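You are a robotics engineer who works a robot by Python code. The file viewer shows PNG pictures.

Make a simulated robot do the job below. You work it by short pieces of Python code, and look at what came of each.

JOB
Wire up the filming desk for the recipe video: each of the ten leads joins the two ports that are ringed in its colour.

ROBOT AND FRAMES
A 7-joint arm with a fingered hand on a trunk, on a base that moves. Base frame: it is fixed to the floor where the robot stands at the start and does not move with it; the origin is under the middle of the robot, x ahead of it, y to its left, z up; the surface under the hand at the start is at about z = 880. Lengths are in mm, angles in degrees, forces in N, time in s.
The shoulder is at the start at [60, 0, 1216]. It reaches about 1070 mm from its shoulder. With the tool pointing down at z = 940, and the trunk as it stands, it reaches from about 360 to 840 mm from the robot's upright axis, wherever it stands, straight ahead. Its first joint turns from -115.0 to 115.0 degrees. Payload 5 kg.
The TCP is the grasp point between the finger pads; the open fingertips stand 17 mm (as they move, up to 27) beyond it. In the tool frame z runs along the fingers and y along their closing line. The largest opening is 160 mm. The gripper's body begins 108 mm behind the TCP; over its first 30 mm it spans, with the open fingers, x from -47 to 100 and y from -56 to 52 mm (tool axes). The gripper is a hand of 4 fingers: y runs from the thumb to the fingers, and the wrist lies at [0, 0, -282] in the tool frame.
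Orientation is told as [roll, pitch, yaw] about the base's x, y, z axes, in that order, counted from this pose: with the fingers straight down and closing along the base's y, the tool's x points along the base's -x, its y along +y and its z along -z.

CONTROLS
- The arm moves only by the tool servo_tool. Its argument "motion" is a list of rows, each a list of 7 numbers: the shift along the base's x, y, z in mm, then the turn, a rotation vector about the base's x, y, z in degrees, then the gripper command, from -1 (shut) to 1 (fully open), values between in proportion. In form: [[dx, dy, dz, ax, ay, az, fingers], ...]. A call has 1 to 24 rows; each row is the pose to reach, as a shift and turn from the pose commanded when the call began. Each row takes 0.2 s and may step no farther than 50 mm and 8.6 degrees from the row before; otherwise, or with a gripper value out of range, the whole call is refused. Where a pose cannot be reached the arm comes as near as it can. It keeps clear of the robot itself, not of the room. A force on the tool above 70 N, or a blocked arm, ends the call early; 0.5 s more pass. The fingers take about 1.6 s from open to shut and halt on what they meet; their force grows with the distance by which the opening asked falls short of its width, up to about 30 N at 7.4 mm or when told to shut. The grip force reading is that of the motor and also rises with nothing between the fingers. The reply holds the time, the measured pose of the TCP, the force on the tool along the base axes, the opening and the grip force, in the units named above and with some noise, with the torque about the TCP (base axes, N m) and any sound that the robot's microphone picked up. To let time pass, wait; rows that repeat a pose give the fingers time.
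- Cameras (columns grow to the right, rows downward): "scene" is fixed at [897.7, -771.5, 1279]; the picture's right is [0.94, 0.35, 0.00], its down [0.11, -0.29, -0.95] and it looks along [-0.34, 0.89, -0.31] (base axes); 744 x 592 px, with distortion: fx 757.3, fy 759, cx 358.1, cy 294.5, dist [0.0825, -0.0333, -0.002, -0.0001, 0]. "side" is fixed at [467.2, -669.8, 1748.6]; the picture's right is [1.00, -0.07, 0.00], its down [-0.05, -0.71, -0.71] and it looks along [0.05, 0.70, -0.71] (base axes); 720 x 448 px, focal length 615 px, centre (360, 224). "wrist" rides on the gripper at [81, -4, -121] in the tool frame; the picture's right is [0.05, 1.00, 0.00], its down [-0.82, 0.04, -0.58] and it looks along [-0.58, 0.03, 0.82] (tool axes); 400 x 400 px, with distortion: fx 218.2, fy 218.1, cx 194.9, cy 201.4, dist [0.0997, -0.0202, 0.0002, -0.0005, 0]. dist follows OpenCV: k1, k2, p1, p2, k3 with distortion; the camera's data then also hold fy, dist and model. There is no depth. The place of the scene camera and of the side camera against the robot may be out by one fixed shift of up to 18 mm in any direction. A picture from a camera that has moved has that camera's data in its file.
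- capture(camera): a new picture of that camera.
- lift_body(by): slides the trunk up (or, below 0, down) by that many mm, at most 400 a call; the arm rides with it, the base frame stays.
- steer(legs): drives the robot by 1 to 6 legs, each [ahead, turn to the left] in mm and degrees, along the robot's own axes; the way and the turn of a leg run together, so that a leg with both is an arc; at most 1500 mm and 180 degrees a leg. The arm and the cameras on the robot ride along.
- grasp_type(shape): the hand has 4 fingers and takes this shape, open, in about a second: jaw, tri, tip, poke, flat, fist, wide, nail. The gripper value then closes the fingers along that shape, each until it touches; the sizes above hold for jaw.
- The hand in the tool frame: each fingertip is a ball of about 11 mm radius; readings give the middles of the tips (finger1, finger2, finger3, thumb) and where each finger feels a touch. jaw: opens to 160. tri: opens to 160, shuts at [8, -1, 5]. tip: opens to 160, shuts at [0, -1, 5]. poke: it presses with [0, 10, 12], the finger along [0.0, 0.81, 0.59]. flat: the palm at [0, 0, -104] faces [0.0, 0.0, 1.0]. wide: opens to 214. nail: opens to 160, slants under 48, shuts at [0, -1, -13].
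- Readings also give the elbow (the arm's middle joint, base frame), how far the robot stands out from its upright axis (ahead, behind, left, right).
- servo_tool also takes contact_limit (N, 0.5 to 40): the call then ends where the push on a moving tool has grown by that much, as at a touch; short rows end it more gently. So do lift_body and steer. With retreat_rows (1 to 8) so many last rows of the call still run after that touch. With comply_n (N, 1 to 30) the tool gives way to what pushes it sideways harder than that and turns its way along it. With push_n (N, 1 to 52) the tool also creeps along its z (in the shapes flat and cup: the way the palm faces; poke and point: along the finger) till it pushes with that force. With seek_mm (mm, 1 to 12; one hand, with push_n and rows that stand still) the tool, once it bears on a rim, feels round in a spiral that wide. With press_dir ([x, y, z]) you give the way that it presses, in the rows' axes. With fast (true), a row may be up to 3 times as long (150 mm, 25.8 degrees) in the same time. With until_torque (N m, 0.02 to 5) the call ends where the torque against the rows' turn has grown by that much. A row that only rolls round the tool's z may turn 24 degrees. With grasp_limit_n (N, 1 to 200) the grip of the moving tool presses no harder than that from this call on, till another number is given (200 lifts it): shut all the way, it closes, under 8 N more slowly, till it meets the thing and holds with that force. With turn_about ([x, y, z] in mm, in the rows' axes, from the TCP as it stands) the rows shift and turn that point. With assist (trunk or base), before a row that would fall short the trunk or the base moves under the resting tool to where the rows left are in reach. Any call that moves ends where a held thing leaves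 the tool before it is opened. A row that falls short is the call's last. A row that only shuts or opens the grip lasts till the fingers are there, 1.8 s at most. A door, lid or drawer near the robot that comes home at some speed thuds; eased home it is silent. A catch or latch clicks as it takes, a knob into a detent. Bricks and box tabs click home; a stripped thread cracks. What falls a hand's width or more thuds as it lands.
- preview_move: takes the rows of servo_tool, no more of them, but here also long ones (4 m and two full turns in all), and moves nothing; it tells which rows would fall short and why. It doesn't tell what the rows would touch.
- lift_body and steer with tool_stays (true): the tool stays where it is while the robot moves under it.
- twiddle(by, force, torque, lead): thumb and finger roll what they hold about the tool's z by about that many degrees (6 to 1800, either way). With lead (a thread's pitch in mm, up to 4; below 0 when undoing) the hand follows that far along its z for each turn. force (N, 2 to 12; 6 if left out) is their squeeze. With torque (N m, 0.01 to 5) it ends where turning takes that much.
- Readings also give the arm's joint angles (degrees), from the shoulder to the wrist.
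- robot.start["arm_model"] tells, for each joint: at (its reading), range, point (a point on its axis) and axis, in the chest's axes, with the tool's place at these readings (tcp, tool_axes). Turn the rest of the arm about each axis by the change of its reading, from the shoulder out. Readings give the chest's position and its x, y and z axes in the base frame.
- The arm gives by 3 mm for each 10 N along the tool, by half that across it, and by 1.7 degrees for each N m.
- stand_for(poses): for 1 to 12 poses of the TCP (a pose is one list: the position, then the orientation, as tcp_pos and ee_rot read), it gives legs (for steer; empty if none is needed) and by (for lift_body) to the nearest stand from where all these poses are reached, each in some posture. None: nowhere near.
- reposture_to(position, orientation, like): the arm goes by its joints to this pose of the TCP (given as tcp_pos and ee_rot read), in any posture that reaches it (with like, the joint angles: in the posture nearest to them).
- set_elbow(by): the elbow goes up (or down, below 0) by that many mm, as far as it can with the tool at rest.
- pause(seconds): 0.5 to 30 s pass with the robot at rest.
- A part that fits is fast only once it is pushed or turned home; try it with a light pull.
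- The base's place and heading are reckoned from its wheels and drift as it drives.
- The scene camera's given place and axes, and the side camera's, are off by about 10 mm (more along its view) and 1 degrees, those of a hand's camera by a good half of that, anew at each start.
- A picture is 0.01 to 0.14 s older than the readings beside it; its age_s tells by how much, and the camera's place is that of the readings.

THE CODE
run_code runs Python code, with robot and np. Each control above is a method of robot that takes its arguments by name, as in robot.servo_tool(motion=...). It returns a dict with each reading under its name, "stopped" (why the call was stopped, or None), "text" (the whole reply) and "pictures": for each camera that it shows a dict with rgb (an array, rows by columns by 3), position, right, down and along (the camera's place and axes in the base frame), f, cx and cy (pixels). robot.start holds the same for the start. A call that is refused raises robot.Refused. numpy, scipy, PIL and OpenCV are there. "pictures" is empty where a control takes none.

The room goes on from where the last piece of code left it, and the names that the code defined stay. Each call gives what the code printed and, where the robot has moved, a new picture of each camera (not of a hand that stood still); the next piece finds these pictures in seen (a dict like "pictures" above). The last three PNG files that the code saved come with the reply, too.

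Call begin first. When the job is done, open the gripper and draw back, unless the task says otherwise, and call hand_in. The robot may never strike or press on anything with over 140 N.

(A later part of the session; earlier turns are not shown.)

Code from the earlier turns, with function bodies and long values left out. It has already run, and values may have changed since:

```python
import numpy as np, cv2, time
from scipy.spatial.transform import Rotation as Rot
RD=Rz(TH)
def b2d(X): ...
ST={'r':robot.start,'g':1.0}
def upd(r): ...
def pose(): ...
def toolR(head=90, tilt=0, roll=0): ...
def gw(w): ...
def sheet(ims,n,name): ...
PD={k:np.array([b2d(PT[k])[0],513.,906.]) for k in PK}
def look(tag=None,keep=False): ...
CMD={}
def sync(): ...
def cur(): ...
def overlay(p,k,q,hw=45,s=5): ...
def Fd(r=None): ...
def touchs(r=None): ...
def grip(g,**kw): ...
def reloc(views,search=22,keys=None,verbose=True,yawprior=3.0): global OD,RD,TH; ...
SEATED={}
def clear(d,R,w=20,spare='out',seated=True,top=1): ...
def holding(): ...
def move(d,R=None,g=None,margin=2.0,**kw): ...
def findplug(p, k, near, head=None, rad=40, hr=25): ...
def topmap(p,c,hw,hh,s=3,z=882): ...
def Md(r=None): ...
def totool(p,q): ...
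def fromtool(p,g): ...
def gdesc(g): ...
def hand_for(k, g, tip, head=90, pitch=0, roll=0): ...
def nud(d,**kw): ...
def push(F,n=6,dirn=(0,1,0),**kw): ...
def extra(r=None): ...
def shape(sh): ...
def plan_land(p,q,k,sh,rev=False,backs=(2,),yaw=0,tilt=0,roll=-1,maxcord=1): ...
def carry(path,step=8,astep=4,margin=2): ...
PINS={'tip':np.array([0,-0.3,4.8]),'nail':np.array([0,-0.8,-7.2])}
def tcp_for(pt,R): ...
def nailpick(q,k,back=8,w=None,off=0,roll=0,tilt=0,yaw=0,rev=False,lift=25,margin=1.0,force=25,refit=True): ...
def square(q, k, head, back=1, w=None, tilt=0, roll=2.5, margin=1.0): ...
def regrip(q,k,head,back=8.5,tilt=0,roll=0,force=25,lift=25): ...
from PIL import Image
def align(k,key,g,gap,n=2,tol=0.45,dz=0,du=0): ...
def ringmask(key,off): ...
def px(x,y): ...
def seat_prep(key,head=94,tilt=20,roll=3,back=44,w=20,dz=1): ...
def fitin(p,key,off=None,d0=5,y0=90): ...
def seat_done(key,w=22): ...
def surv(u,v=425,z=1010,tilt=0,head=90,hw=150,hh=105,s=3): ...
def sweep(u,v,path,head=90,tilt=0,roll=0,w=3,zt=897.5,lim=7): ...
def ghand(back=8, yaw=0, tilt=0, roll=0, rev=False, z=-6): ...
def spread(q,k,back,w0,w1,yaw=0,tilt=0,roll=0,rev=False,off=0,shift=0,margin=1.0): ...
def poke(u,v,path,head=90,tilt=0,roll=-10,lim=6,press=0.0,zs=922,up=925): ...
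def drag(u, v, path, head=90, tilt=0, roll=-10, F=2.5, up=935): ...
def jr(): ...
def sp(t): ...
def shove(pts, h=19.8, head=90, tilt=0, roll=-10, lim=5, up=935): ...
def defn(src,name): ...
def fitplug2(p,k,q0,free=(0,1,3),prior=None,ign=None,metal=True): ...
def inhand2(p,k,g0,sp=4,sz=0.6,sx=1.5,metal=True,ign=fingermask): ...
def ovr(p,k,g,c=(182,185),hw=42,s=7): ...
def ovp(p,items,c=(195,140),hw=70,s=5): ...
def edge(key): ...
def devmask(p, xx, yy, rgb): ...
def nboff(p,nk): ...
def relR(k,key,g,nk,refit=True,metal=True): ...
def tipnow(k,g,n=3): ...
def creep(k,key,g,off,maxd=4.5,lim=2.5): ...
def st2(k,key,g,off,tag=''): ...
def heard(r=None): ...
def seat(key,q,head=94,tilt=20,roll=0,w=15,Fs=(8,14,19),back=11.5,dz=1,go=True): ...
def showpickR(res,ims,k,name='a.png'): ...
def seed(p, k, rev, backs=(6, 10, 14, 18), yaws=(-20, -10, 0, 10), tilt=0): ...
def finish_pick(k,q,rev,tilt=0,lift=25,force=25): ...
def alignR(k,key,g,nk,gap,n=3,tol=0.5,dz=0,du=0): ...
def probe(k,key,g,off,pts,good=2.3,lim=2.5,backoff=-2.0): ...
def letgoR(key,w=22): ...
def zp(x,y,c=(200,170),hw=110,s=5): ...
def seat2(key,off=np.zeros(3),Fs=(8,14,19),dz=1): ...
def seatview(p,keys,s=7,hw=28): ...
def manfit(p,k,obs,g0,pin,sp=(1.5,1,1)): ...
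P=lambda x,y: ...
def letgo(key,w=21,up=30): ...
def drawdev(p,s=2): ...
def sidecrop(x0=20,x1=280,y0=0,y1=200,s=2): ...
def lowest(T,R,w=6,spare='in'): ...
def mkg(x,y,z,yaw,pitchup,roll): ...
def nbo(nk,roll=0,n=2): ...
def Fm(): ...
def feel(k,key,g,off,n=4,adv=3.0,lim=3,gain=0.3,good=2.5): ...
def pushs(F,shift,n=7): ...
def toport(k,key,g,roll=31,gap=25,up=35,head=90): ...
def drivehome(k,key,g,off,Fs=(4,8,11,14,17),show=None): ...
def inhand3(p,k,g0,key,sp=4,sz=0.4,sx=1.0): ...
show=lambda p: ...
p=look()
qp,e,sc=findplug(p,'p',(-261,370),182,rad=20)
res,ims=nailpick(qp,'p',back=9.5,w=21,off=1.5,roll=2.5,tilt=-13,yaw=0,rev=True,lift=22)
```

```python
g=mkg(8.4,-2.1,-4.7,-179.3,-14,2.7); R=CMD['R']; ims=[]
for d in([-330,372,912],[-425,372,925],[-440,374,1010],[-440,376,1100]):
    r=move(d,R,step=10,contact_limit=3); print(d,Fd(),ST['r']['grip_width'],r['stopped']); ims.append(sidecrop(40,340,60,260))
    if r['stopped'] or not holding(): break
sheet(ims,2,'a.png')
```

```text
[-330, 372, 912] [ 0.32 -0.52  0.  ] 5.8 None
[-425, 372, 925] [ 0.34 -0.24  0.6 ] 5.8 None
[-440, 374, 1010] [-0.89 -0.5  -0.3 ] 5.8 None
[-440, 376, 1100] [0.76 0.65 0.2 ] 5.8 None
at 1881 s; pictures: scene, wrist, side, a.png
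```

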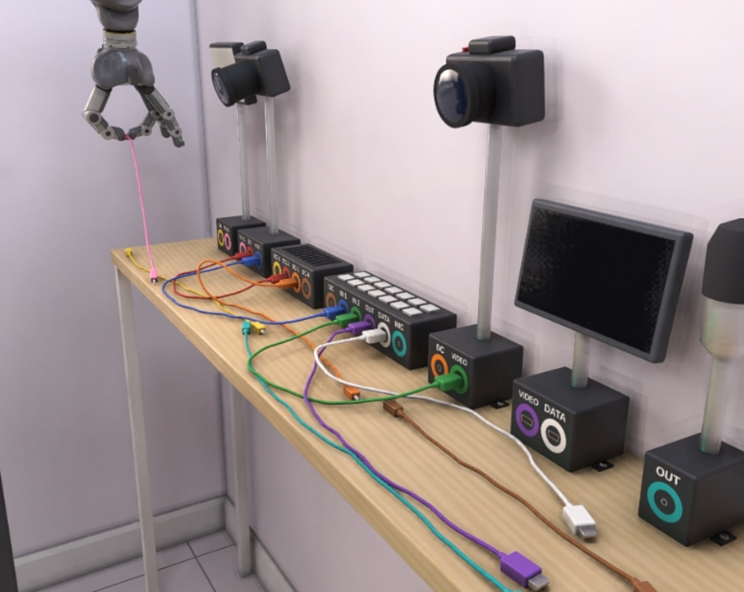

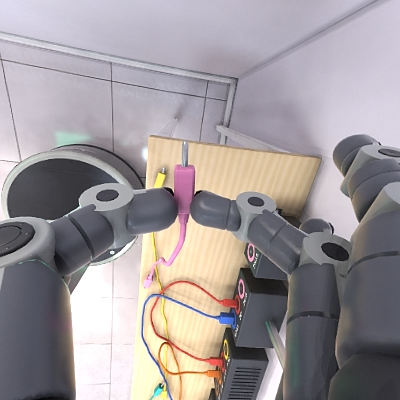

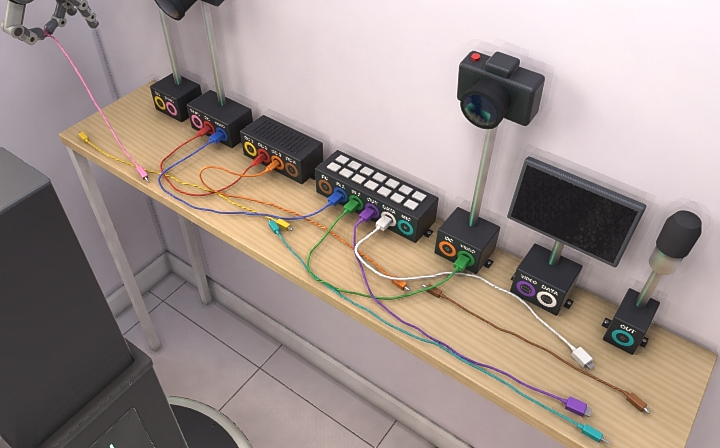

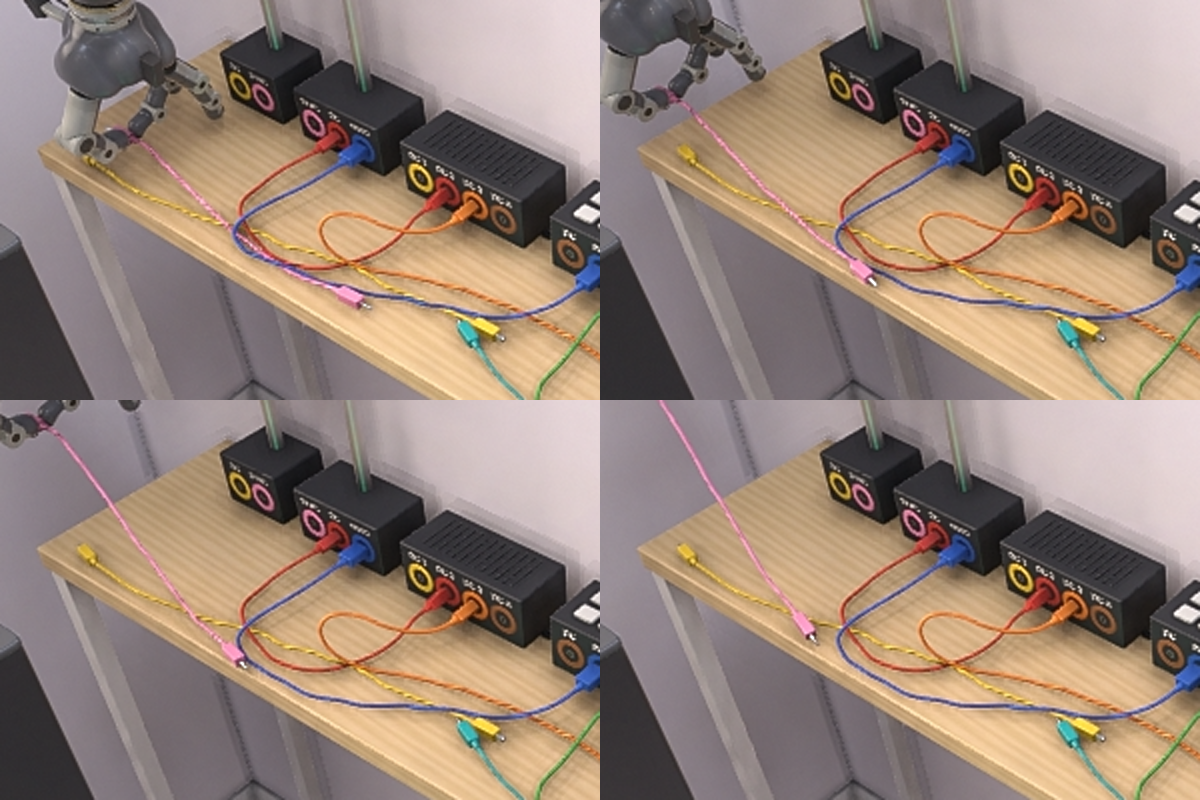

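```python
move([-380,385,1200],R,step=10); 
r=upd(robot.lift_body(by=90)); sync(); print(cur(),jr())
move([-350,410,1290],toolR(-60,-13,2),step=8,astep=4); move([-350,430,1290],toolR(-150,-13,2),step=8,astep=4); move([-348,465,1285],step=6); print(jr())
upd(robot.pause(seconds=4)); p=look(); Image.fromarray(drawdev(p)).save('b.png'); sheet([sidecrop(s=3)],1,'a.png')
```

```text
[-379.09  385.54 1287.4 ] (None, [53.1, 16.7, -4.4, 72.0, -19.3, 100.5, -4.3])
([50.0, -310.0], [40.6, 39.9, -30.3, 39.8, -43.5, 133.3, 126.8])
at 1901 s; pictures: scene, wrist, side, b.png, a.png
```

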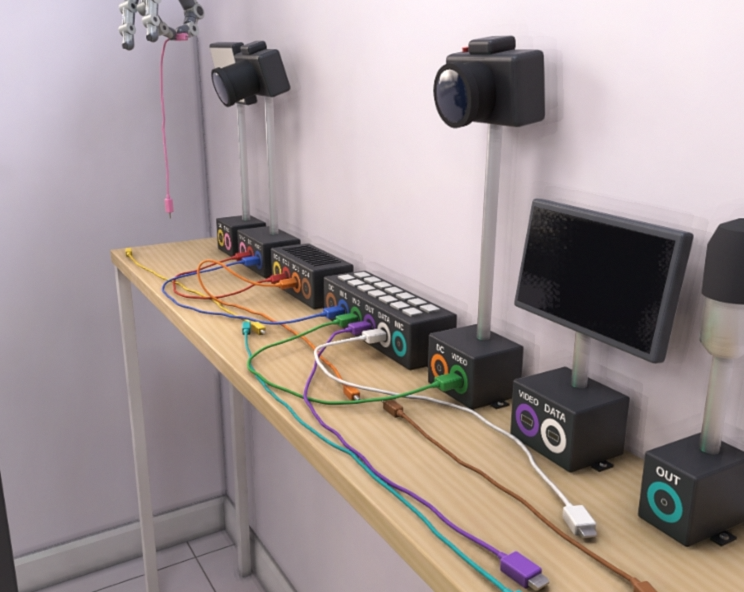

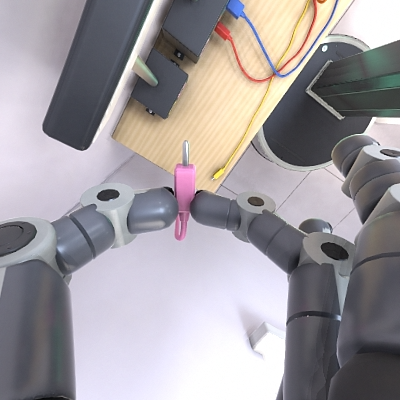

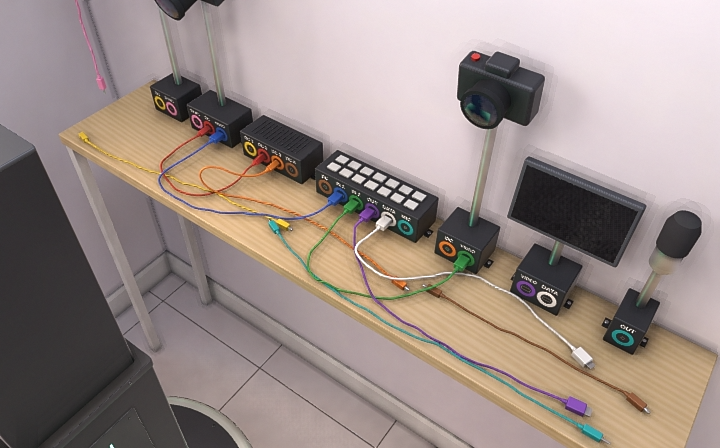

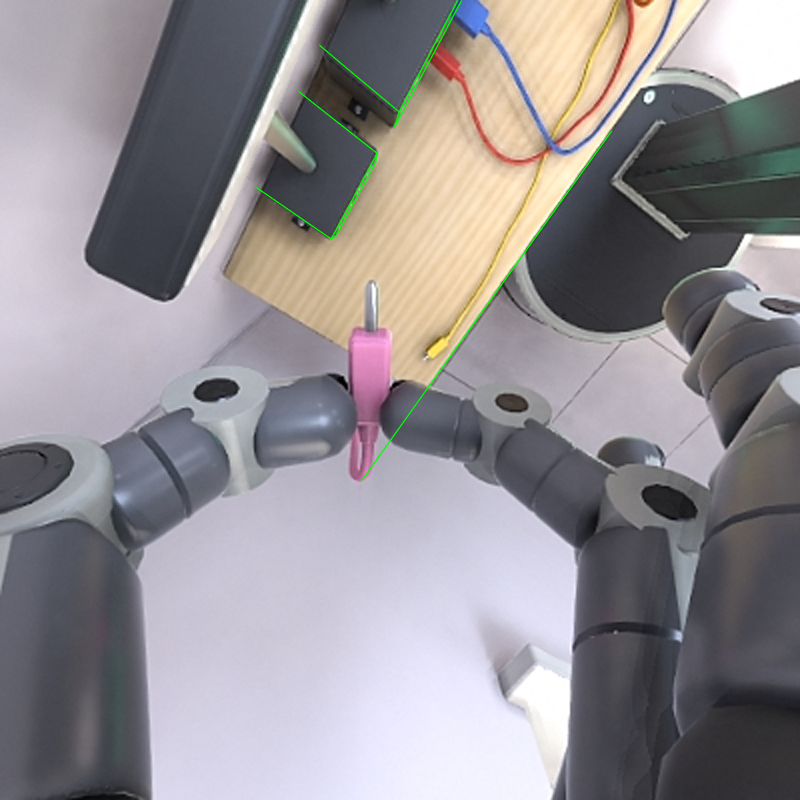

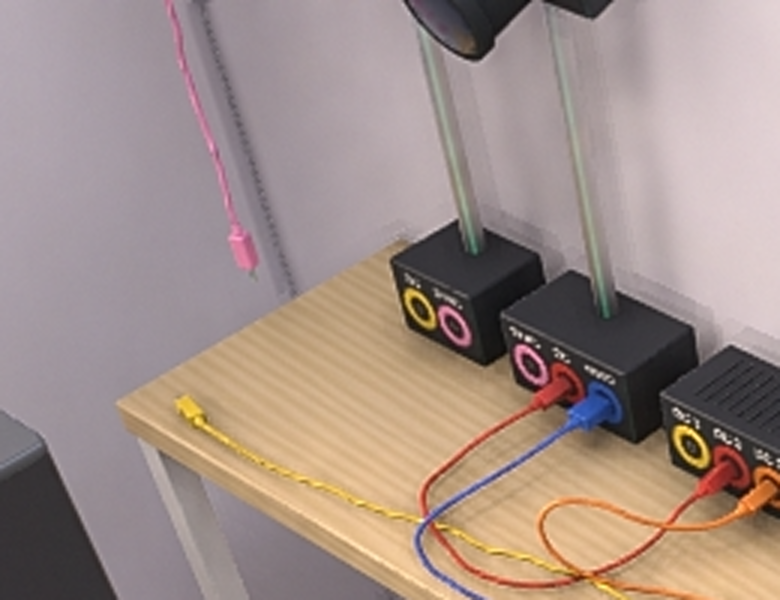

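```python
R=toolR(-150,-13,2); ims=[]
for d in([-335,448,1214],[-285,435,1192],[-250,405,1150],[-225,390,1080]):
    print(clear(d,R,6,'in'))
for d in([-335,448,1214],[-285,435,1192],[-250,405,1150],[-225,390,1080]):
    r=move(d,R,step=7); ims.append(sidecrop())
sheet(ims,2,'a.png')
```

```text
(24.4, 'thumb', 'lightp')
(33.6, 'thumb', 'lightp')
(37.3, 'cam', 'lens1')
(21.9, 'cam', 'lens1')
at 1911 s; pictures: scene, wrist, side, a.png
```

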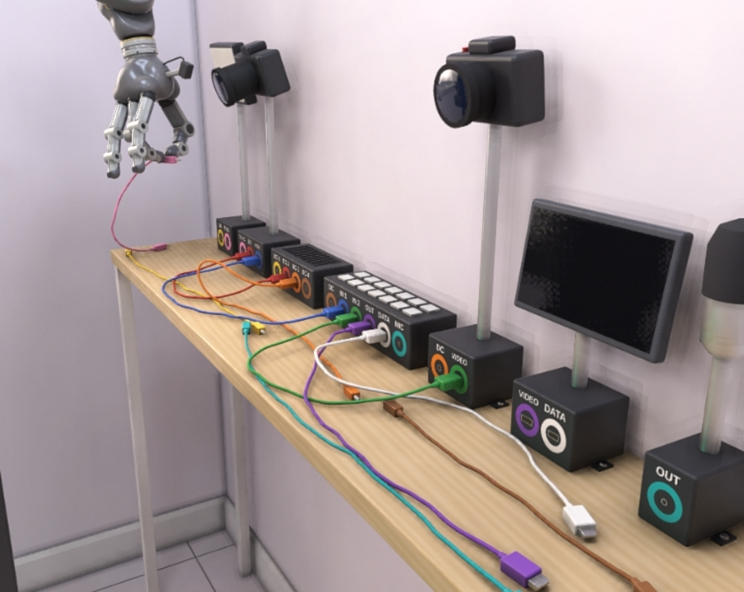

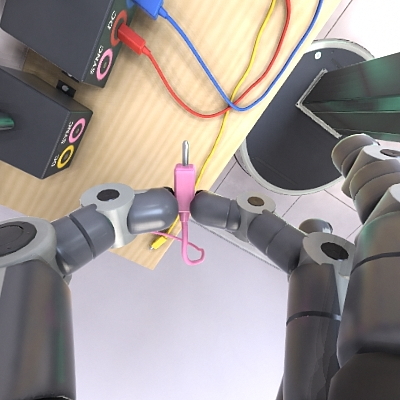

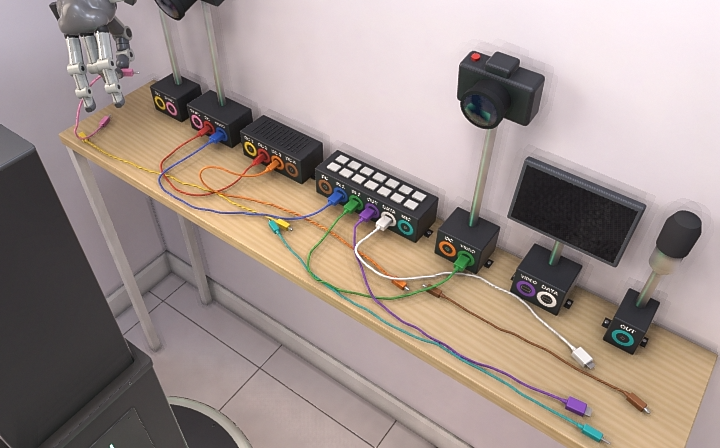

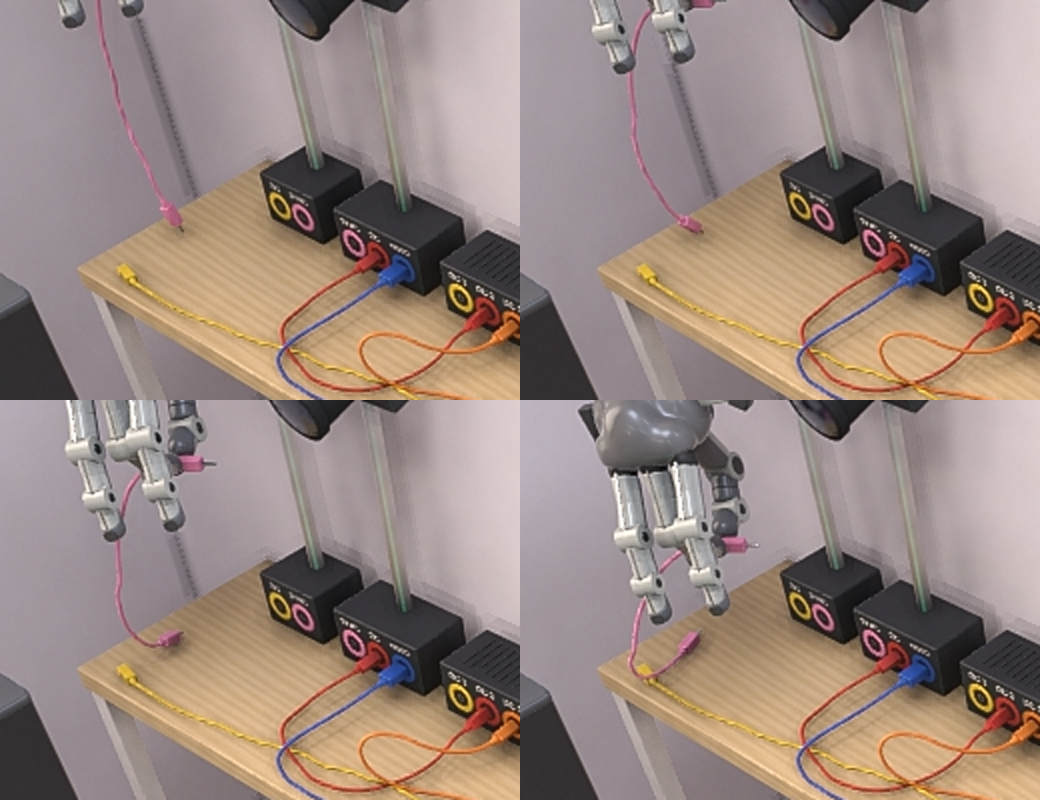

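```python
move([-205,395,1030],R,step=8)
r=upd(robot.lift_body(by=-90,tool_stays=True)); sync()
move([-200,412,975],toolR(-155,-13,-20),step=8,astep=4); p=look(); reloc(p); print(jr())
g2,qq,e=inhand2(p,'p',g,sp=1,sz=0.3,sx=1.0); print(gdesc(g2),e)
sheet([drawdev(p),overlay(p,'p',fromtool(p,g),50,8)],2,'a.png')
for roll in (-30,-34):
    for dep in (2,15):
        T,R_=hand_for('p',g,PD['pC']+[0,dep,0],90,0,roll)
        print(roll,dep,clear(T,R_,6,'in',top=4),lowest(T,R_),(T+np.array(ST['r']['fingertips'][0])@(RD.T@R_).T).round(0))
```

```text
reloc [0.51 1.92 0.02] ['pL', 'pC', 'rC'] rms 0.07 base [ 39.85 -75.02 180.03]
([110.0, -360.0], [3.3, 15.0, -64.5, 121.3, -8.4, 37.1, 172.1])
centre(tool) [ 8.8  -1.7  -4.79] yaw -179.2 pitchup -13.2 roll 0.7 0.12657463632617608
-30 2 [(3.7, 'cam', 'pole0'), (5.1, 'f1', 'cam1'), (12.4, 'finger', 'plugrC'), (27.1, 'thumb', 'light')] (np.float64(7.1), 'thumb') [-110.  509.  959.]
-30 15 [(-0.8, 'cam', 'pole0'), (4.3, 'f1', 'cam1'), (10.7, 'finger', 'plugrC'), (14.7, 'thumb', 'light')] (np.float64(7.1), 'thumb') [-110.  522.  959.]
-34 2 [(-2.2, 'cam', 'pole0'), (10.7, 'f1', 'cam1'), (14.0, 'finger', 'plugrC'), (27.1, 'thumb', 'light')] (np.float64(4.4), 'thumb') [-114.  509.  964.]
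-34 15 [(-8.5, 'cam', 'pole0'), (10.1, 'f1', 'cam1'), (12.4, 'finger', 'plugrC'), (14.8, 'thumb', 'light')] (np.float64(4.4), 'thumb') [-114.  522.  964.]
at 1916 s; pictures: scene, wrist, side, a.png
```

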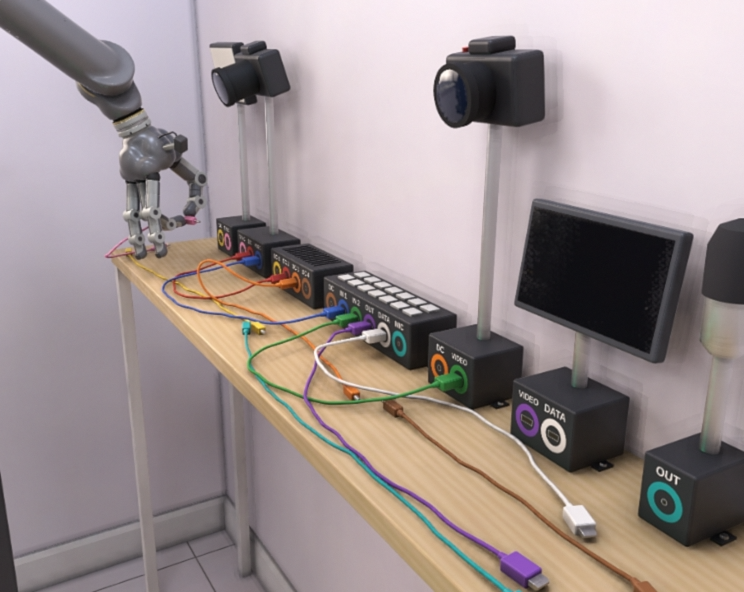

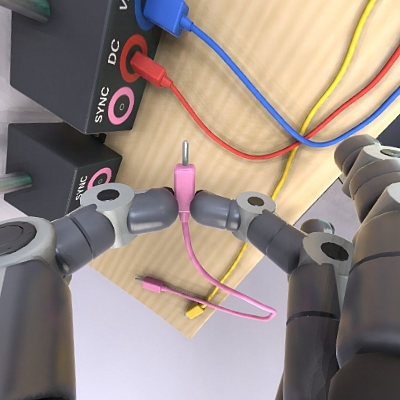

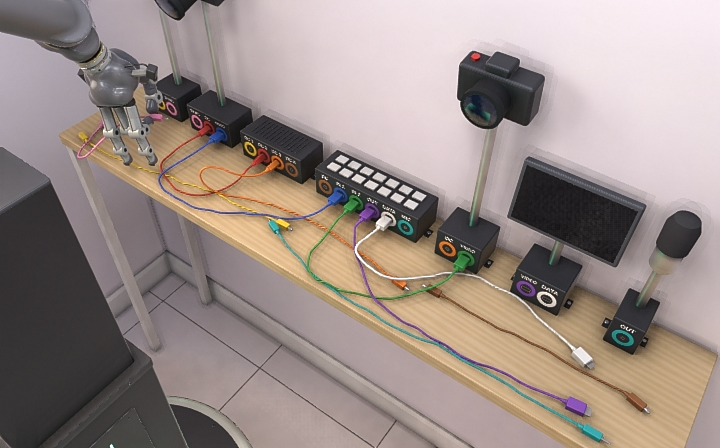

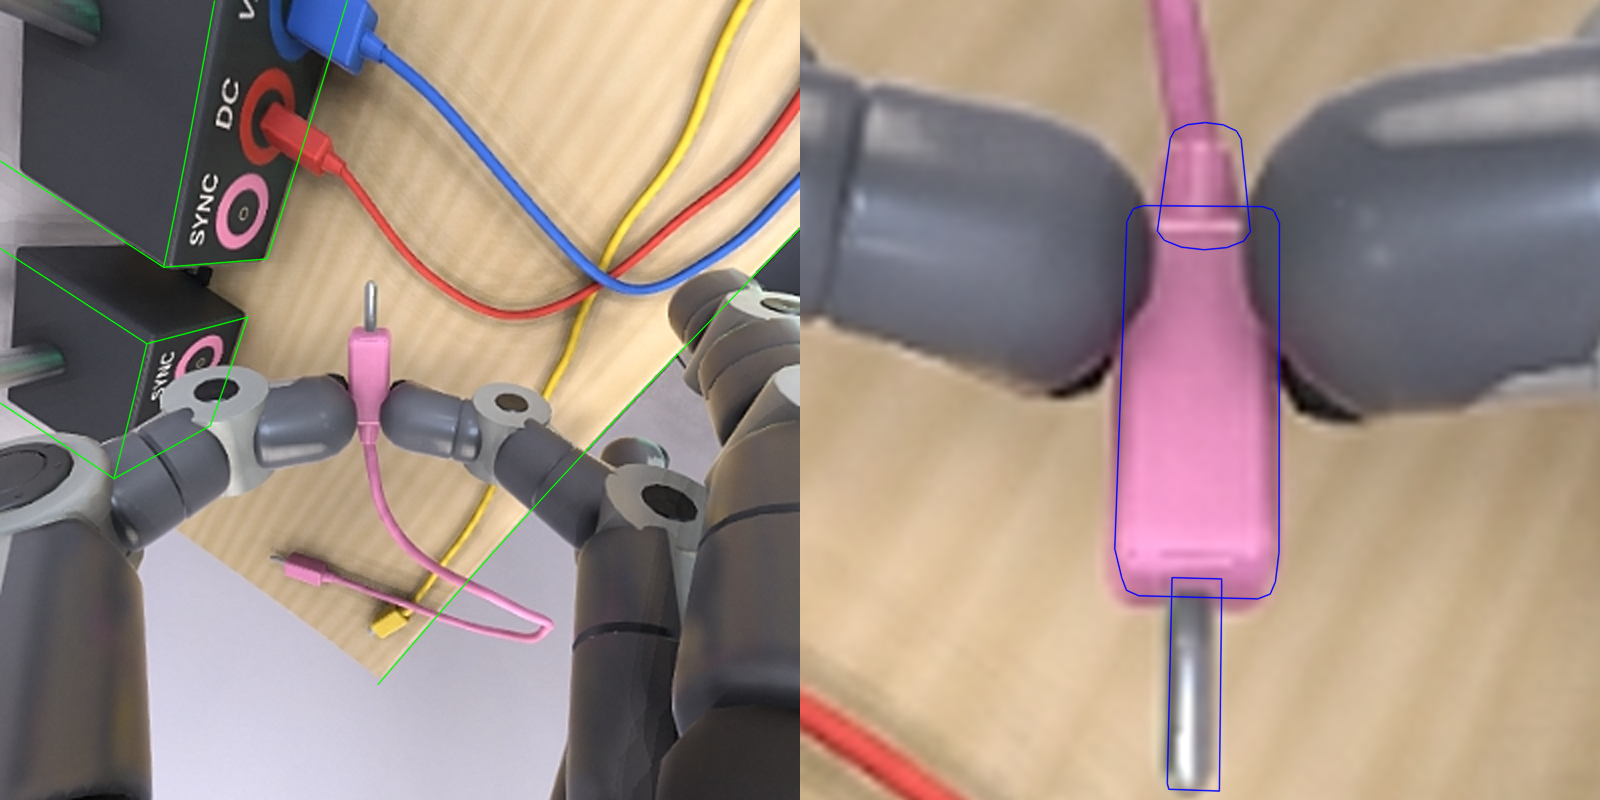

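```python
g=mkg(9.0,-1.8,-4.6,-179.3,-13.5,1.5)
for dep in (2,15):
    T,R_=hand_for('p',g,PD['pC']+[0,dep,0],90,3,-32); print(dep,clear(T,R_,6,'in',top=4),lowest(T,R_),(T+np.array(ST['r']['fingertips'][0])@(RD.T@R_).T).round(0))
T,R=hand_for('p',g,PD['pC']+[0,-12,0],90,3,-32)
ok=carry([([-200,415,975],toolR(-125,-15,5)),(T+[0,-15,45],R),(T,R)],step=8,astep=4); print(ok,jr(),Fd())
off,p=nbo('rC',30)
sheet([drawdev(p),overlay(p,'p',fromtool(p,g),50,8)],2,'a.png')
```

```text
2 [(5.9, 'cam', 'pole0'), (6.9, 'f1', 'cam1'), (12.4, 'finger', 'plugrC'), (27.1, 'thumb', 'light')] (np.float64(4.4), 'thumb') [-111.  506.  959.]
15 [(-1.3, 'cam', 'pole0'), (4.7, 'f1', 'cam1'), (9.9, 'finger', 'plugrC'), (14.7, 'thumb', 'light')] (np.float64(4.4), 'thumb') [-111.  519.  959.]
True ([140.0, -300.0], [22.1, 42.5, -45.0, 99.1, -26.9, 60.0, 109.3]) [-0.63  0.12 -0.3 ]
neighbour offset [[-1.7, 0.2, 0.0], [-1.7, 0.3, 0.0]] 0.35
at 1923 s; pictures: scene, wrist, side, a.png
```

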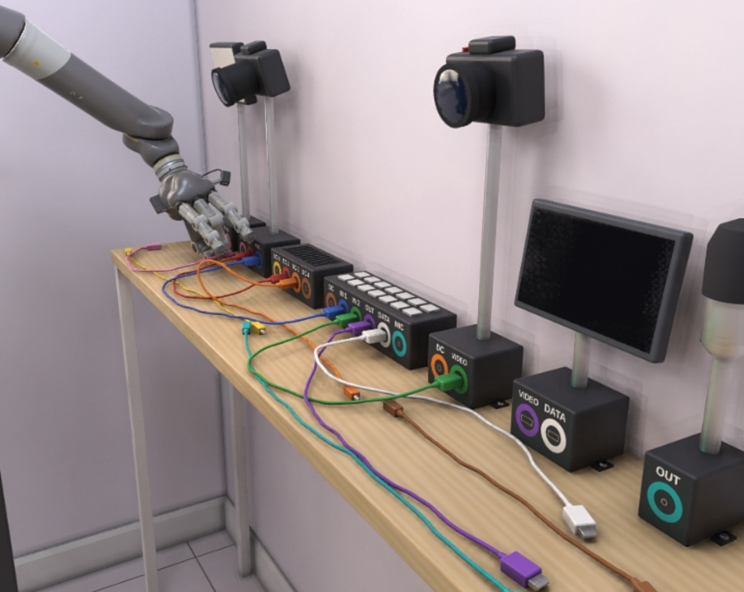

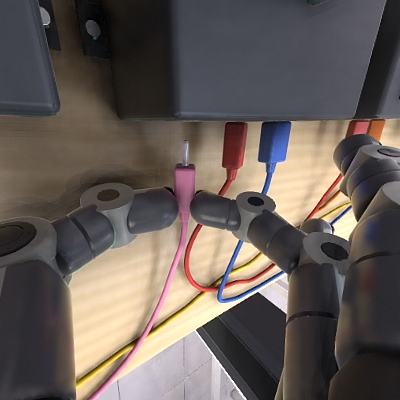

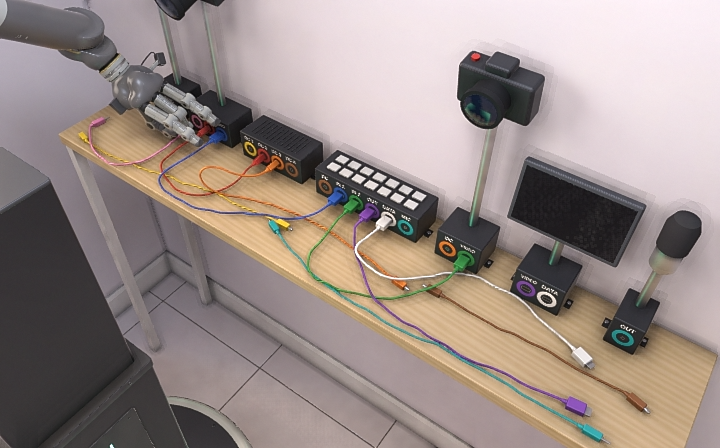

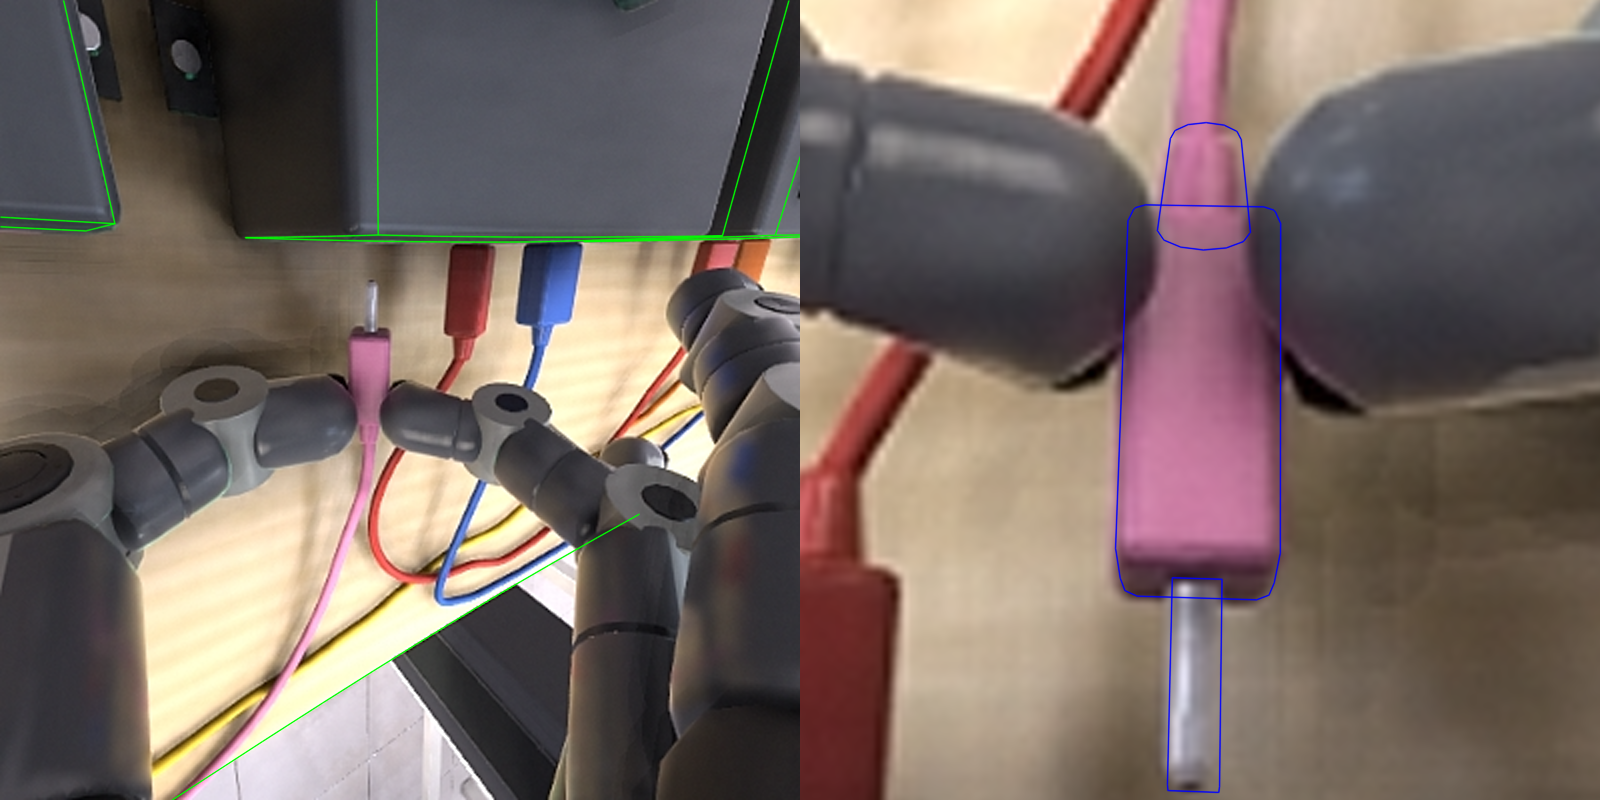

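```python
T,R=hand_for('p',g,PD['pC']+[-1.5,-5,0.3],90,3,-32); move(T,R,step=3,margin=None)
o1,p=nbo('rC',30); o2,p=nbo('bC',0); off=(o1+o2)/2; off[1]=0
ims=[overlay(p,'p',fromtool(p,g),50,6)]
t=probe('p','pC',g,off,[(-0.6,0.3)],good=1.5,backoff=-3)
p=look(); ims.append(overlay(p,'p',fromtool(p,g),50,6)); sheet(ims,2,'a.png'); print(Fm(),Md())
```

```text
neighbour offset [[-3.2, 0.5, 0.0], [-3.2, 0.3, 0.0]] 0.34
neighbour offset [[-1.6, -0.4, 0.0], [-1.6, -0.4, 0.0]] 0.24
  creep -> [0.09 2.75 2.05] stopped F [ 0.25 -0.44 -0.7 ] M [-0.03  0.01 -0.03] [1, 3] 21.6
[ 1.26 -1.16  0.1 ] [0.   0.   0.01]
at 1929 s; pictures: scene, wrist, side, a.png
```

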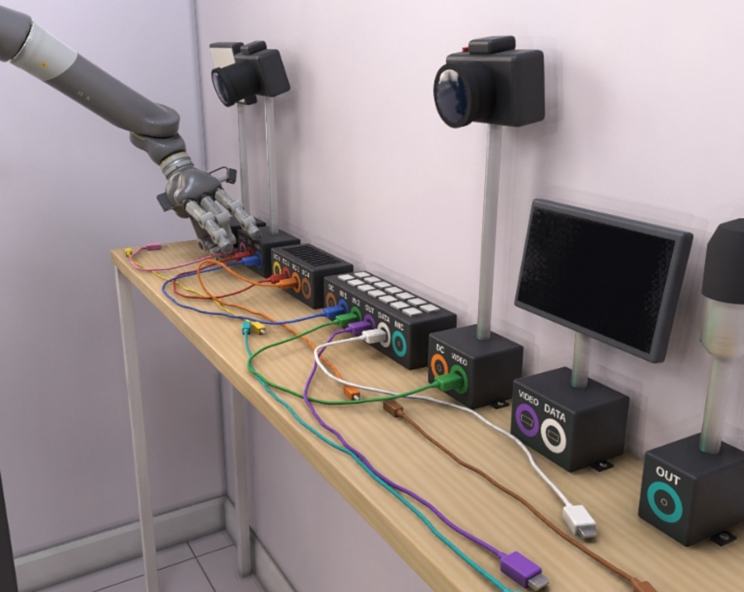

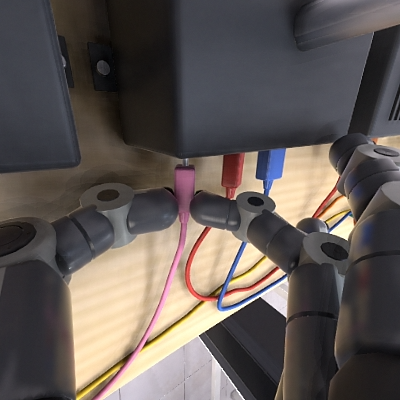

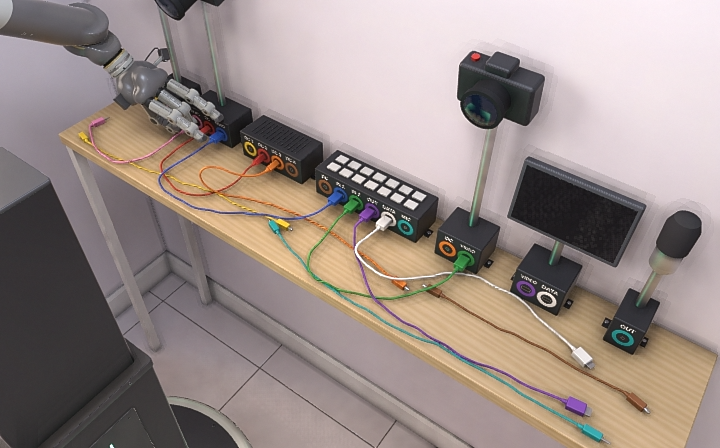

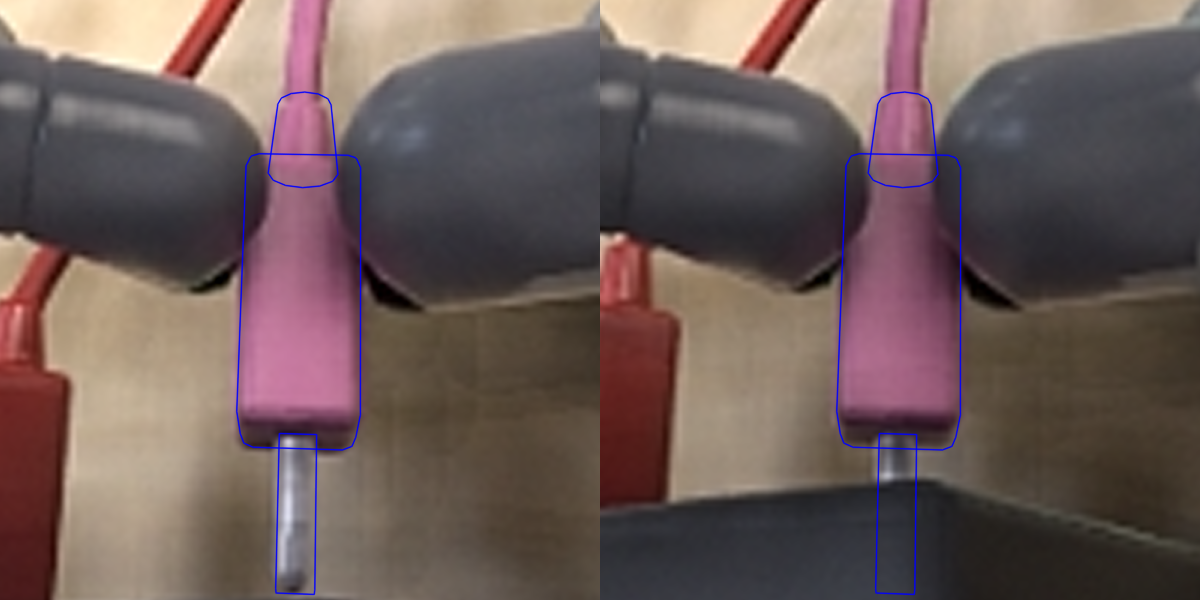

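```python
show=lambda p: overlay(p,'p',fromtool(p,g),45,4)
hh,ims=drivehome('p','pC',g,off,Fs=(4,7,10),show=show); sheet(ims,3,'a.png'); print(hh,clear(b2d(ST['r']['tcp_pos']),pose()[1],6,'in',top=3))
```

```text
4 tip [0.46 4.28 2.15] F [-0.66 -4.13 -0.3 ] M [-0.   -0.01  0.04] [1, 3] w 4.8 24.9 []
  7 tip [-0.76  8.61  2.15] F [ 0.33 -6.05  0.4 ] M [-0.02  0.01  0.04] [1, 3] w 4.6 24.6 []
  10 tip [-0.3   9.23  2.34] F [-1.11 -9.14 -0.3 ] M [0.06 0.01 0.05] [1, 3] w 4.6 24.9 []
False [(-0.8, 'cam', 'pole0'), (7.5, 'f1', 'cam1'), (13.9, 'finger', 'plugrC')]
at 1934 s; pictures: scene, wrist, side, a.png
```

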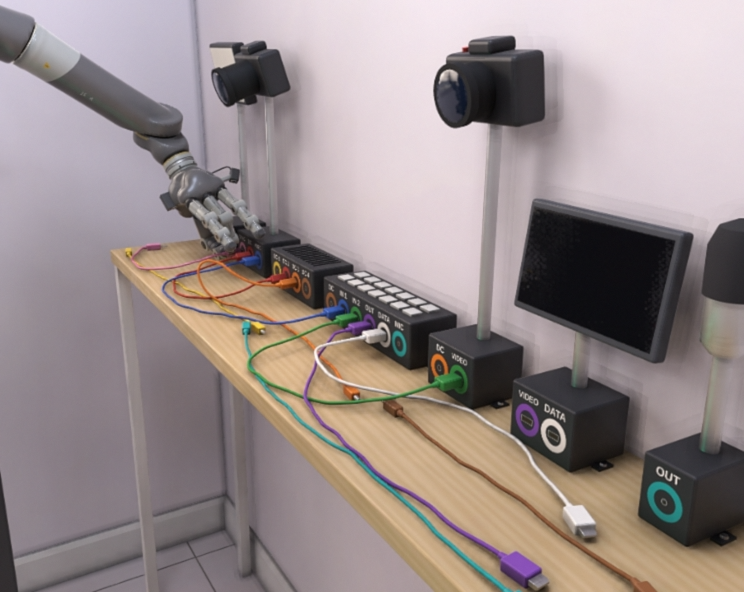

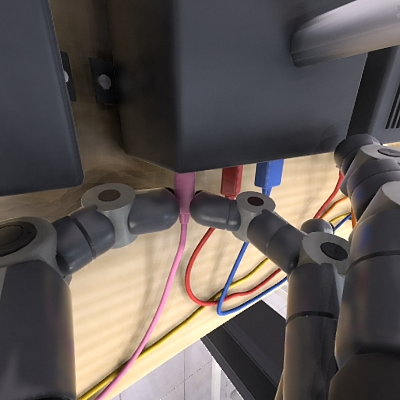

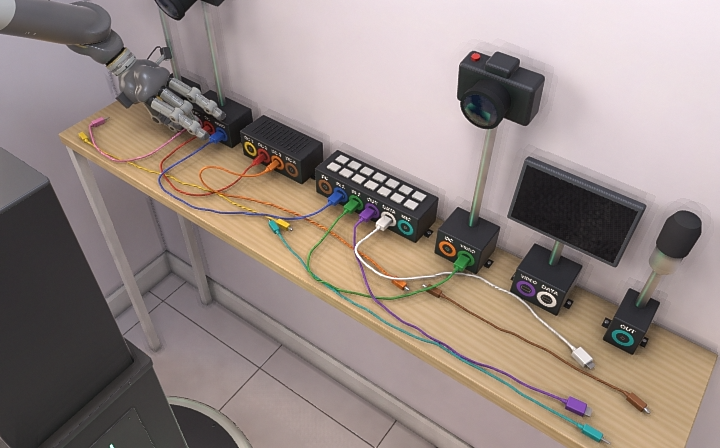

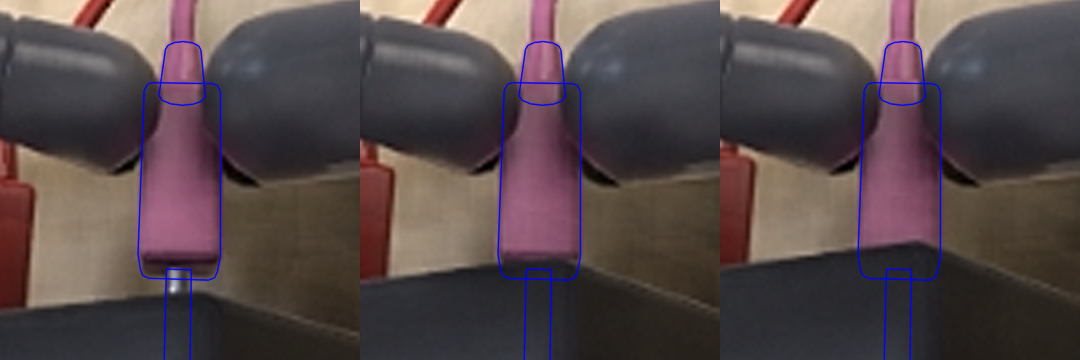

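```python
def lean(a,**kw):
    # turn about the pinch axis; a>0 raises tilt (fingers lean toward tool -x)
    Rt=RD.T@CMD['R']; c=cur(); pt=c+Rt@PINS[ST['r']['shape']]; Rd=Rot.from_rotvec(np.radians(-a)*Rt[:,1]).as_matrix()
    return move(pt+Rd@(c-pt),RD@Rd@Rt,margin=None,quiet=True,**kw),Rd
push(3,n=3)
Rt=RD.T@CMD['R']; cam=np.array([85,-4,-125.]); Rd=Rot.from_rotvec(np.radians(5)*Rt[:,1]).as_matrix(); print((Rd@Rt@cam-Rt@cam).round(1))
a=-5 if (Rd@Rt@cam-Rt@cam)[1]<0 else 5
q_before=fromtool(look(),g); r,Rd=lean(a,astep=1.5); p=look(); g=totool(p,q_before); print(gdesc(g),Fd(),Md(),clear(b2d(ST['r']['tcp_pos']),pose()[1],6,'in',top=3))
hh,ims=drivehome('p','pC',g,off,Fs=(10,13,16),show=show); sheet(ims,3,'a.png'); print(hh,clear(b2d(ST['r']['tcp_pos']),pose()[1],6,'in',top=3))
```

```text
[ -2.4 -12.7   2.8]
centre(tool) [ 8.96 -0.87 -4.52] yaw -179.2 pitchup -18.4 roll 1.6 [ 0.09 -6.39  0.3 ] [-0.03  0.01  0.02] [(6.8, 'cam', 'pole0'), (8.3, 'f1', 'cam1'), (13.5, 'finger', 'plugrC')]
  10 tip [-0.27 10.28  2.73] F [-0.72 -7.75  0.  ] M [ 0.03 -0.    0.04] [1, 3] w 4.5 24.5 []
  13 tip [-0.11 12.62  3.03] F [  0.38 -10.1   -0.6 ] M [-0.02 -0.01  0.06] [1, 3] w 4.6 24.4 []
  16 tip [ 0.4  14.62  3.1 ] F [ -0.   -18.08   0.1 ] M [ 0.03 -0.    0.14] [1, 3] w 4.9 25.0 ['heard: snap']
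True [(1.4, 'cam', 'pole0'), (9.0, 'f1', 'cam1'), (13.1, 'finger', 'plugrC')]
at 1940 s; pictures: scene, wrist, side, a.png
```

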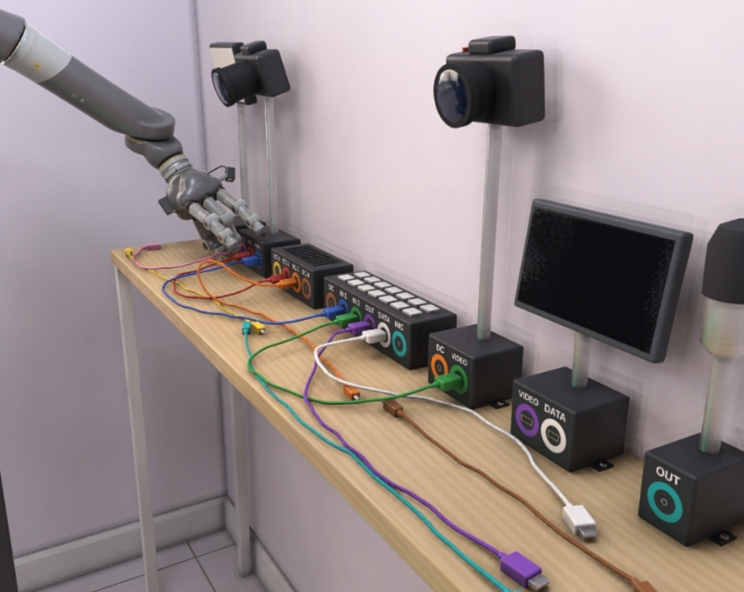

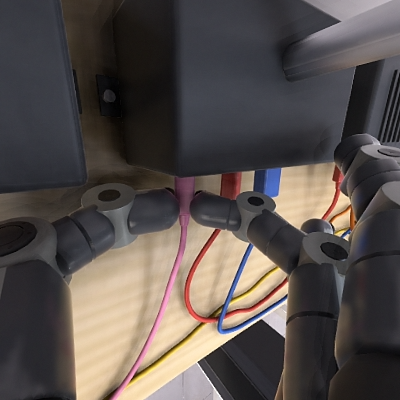

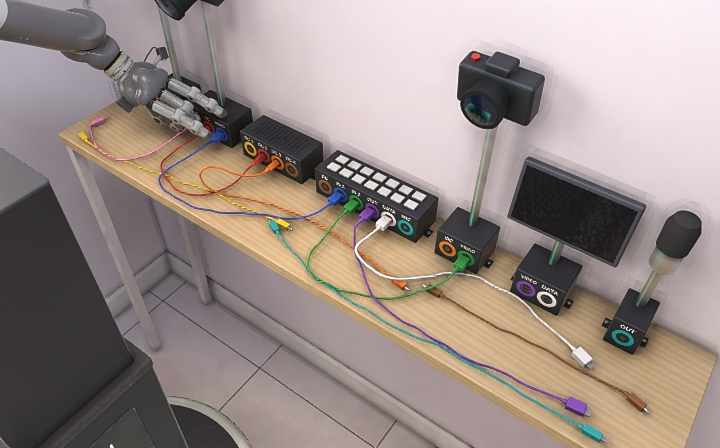

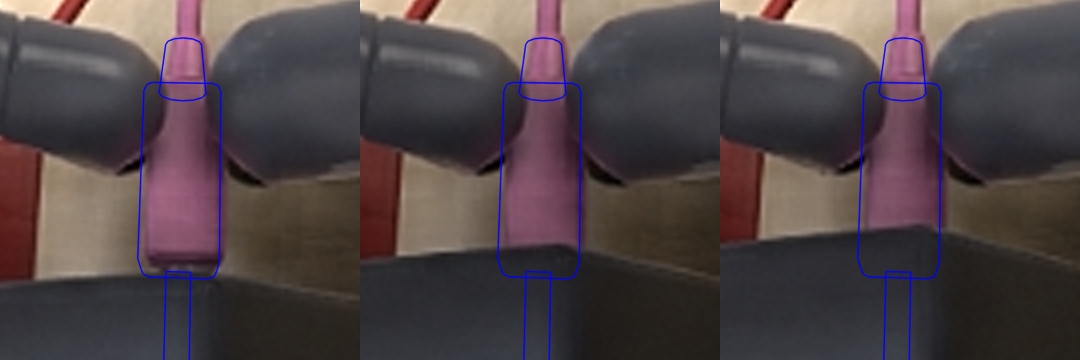

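```python
push(1,n=5); grip(gw(18),grasp_limit_n=200); print(touchs(),Fd()); z=RD.T@CMD['R'][:,2]
nud(-z*12+[0,-6,0],step=4); nud(-z*20+[0,-10,0],step=6); print(Fd(),extra()); SEATED['pC']=1
move([-220,410,985],toolR(-95,-12,10)); move([-260,385,1000],toolR(-60,0,0)); move([-270,370,1000],toolR(0)); move([-260,390,1000],toolR(60)); move([-185,430,965],toolR(90,14)); grip(1)
p=look(); reloc(p); sheet(seatview(p,['pC','rC','bC']),3,'b.png')
move([-250,395,1000],toolR(90)); p,m=surv(-310,395,990,hw=150); Image.fromarray(m).save('a.png')
```

```text
None [0.29 0.12 0.4 ]
[-0.21  0.09  0.8 ] []
reloc [-0.15 -2.02 -0.03] ['yL', 'pL', 'pC', 'rC', 'bC'] rms 0.28 base [ 40.34 -72.86 180.06]
reloc [ 1.25  0.99 -0.12] ['yL', 'pL', 'pC'] rms 0.08 base [ 40.31 -73.22 180.18]
at 1958 s; pictures: scene, wrist, side, b.png, a.png
```

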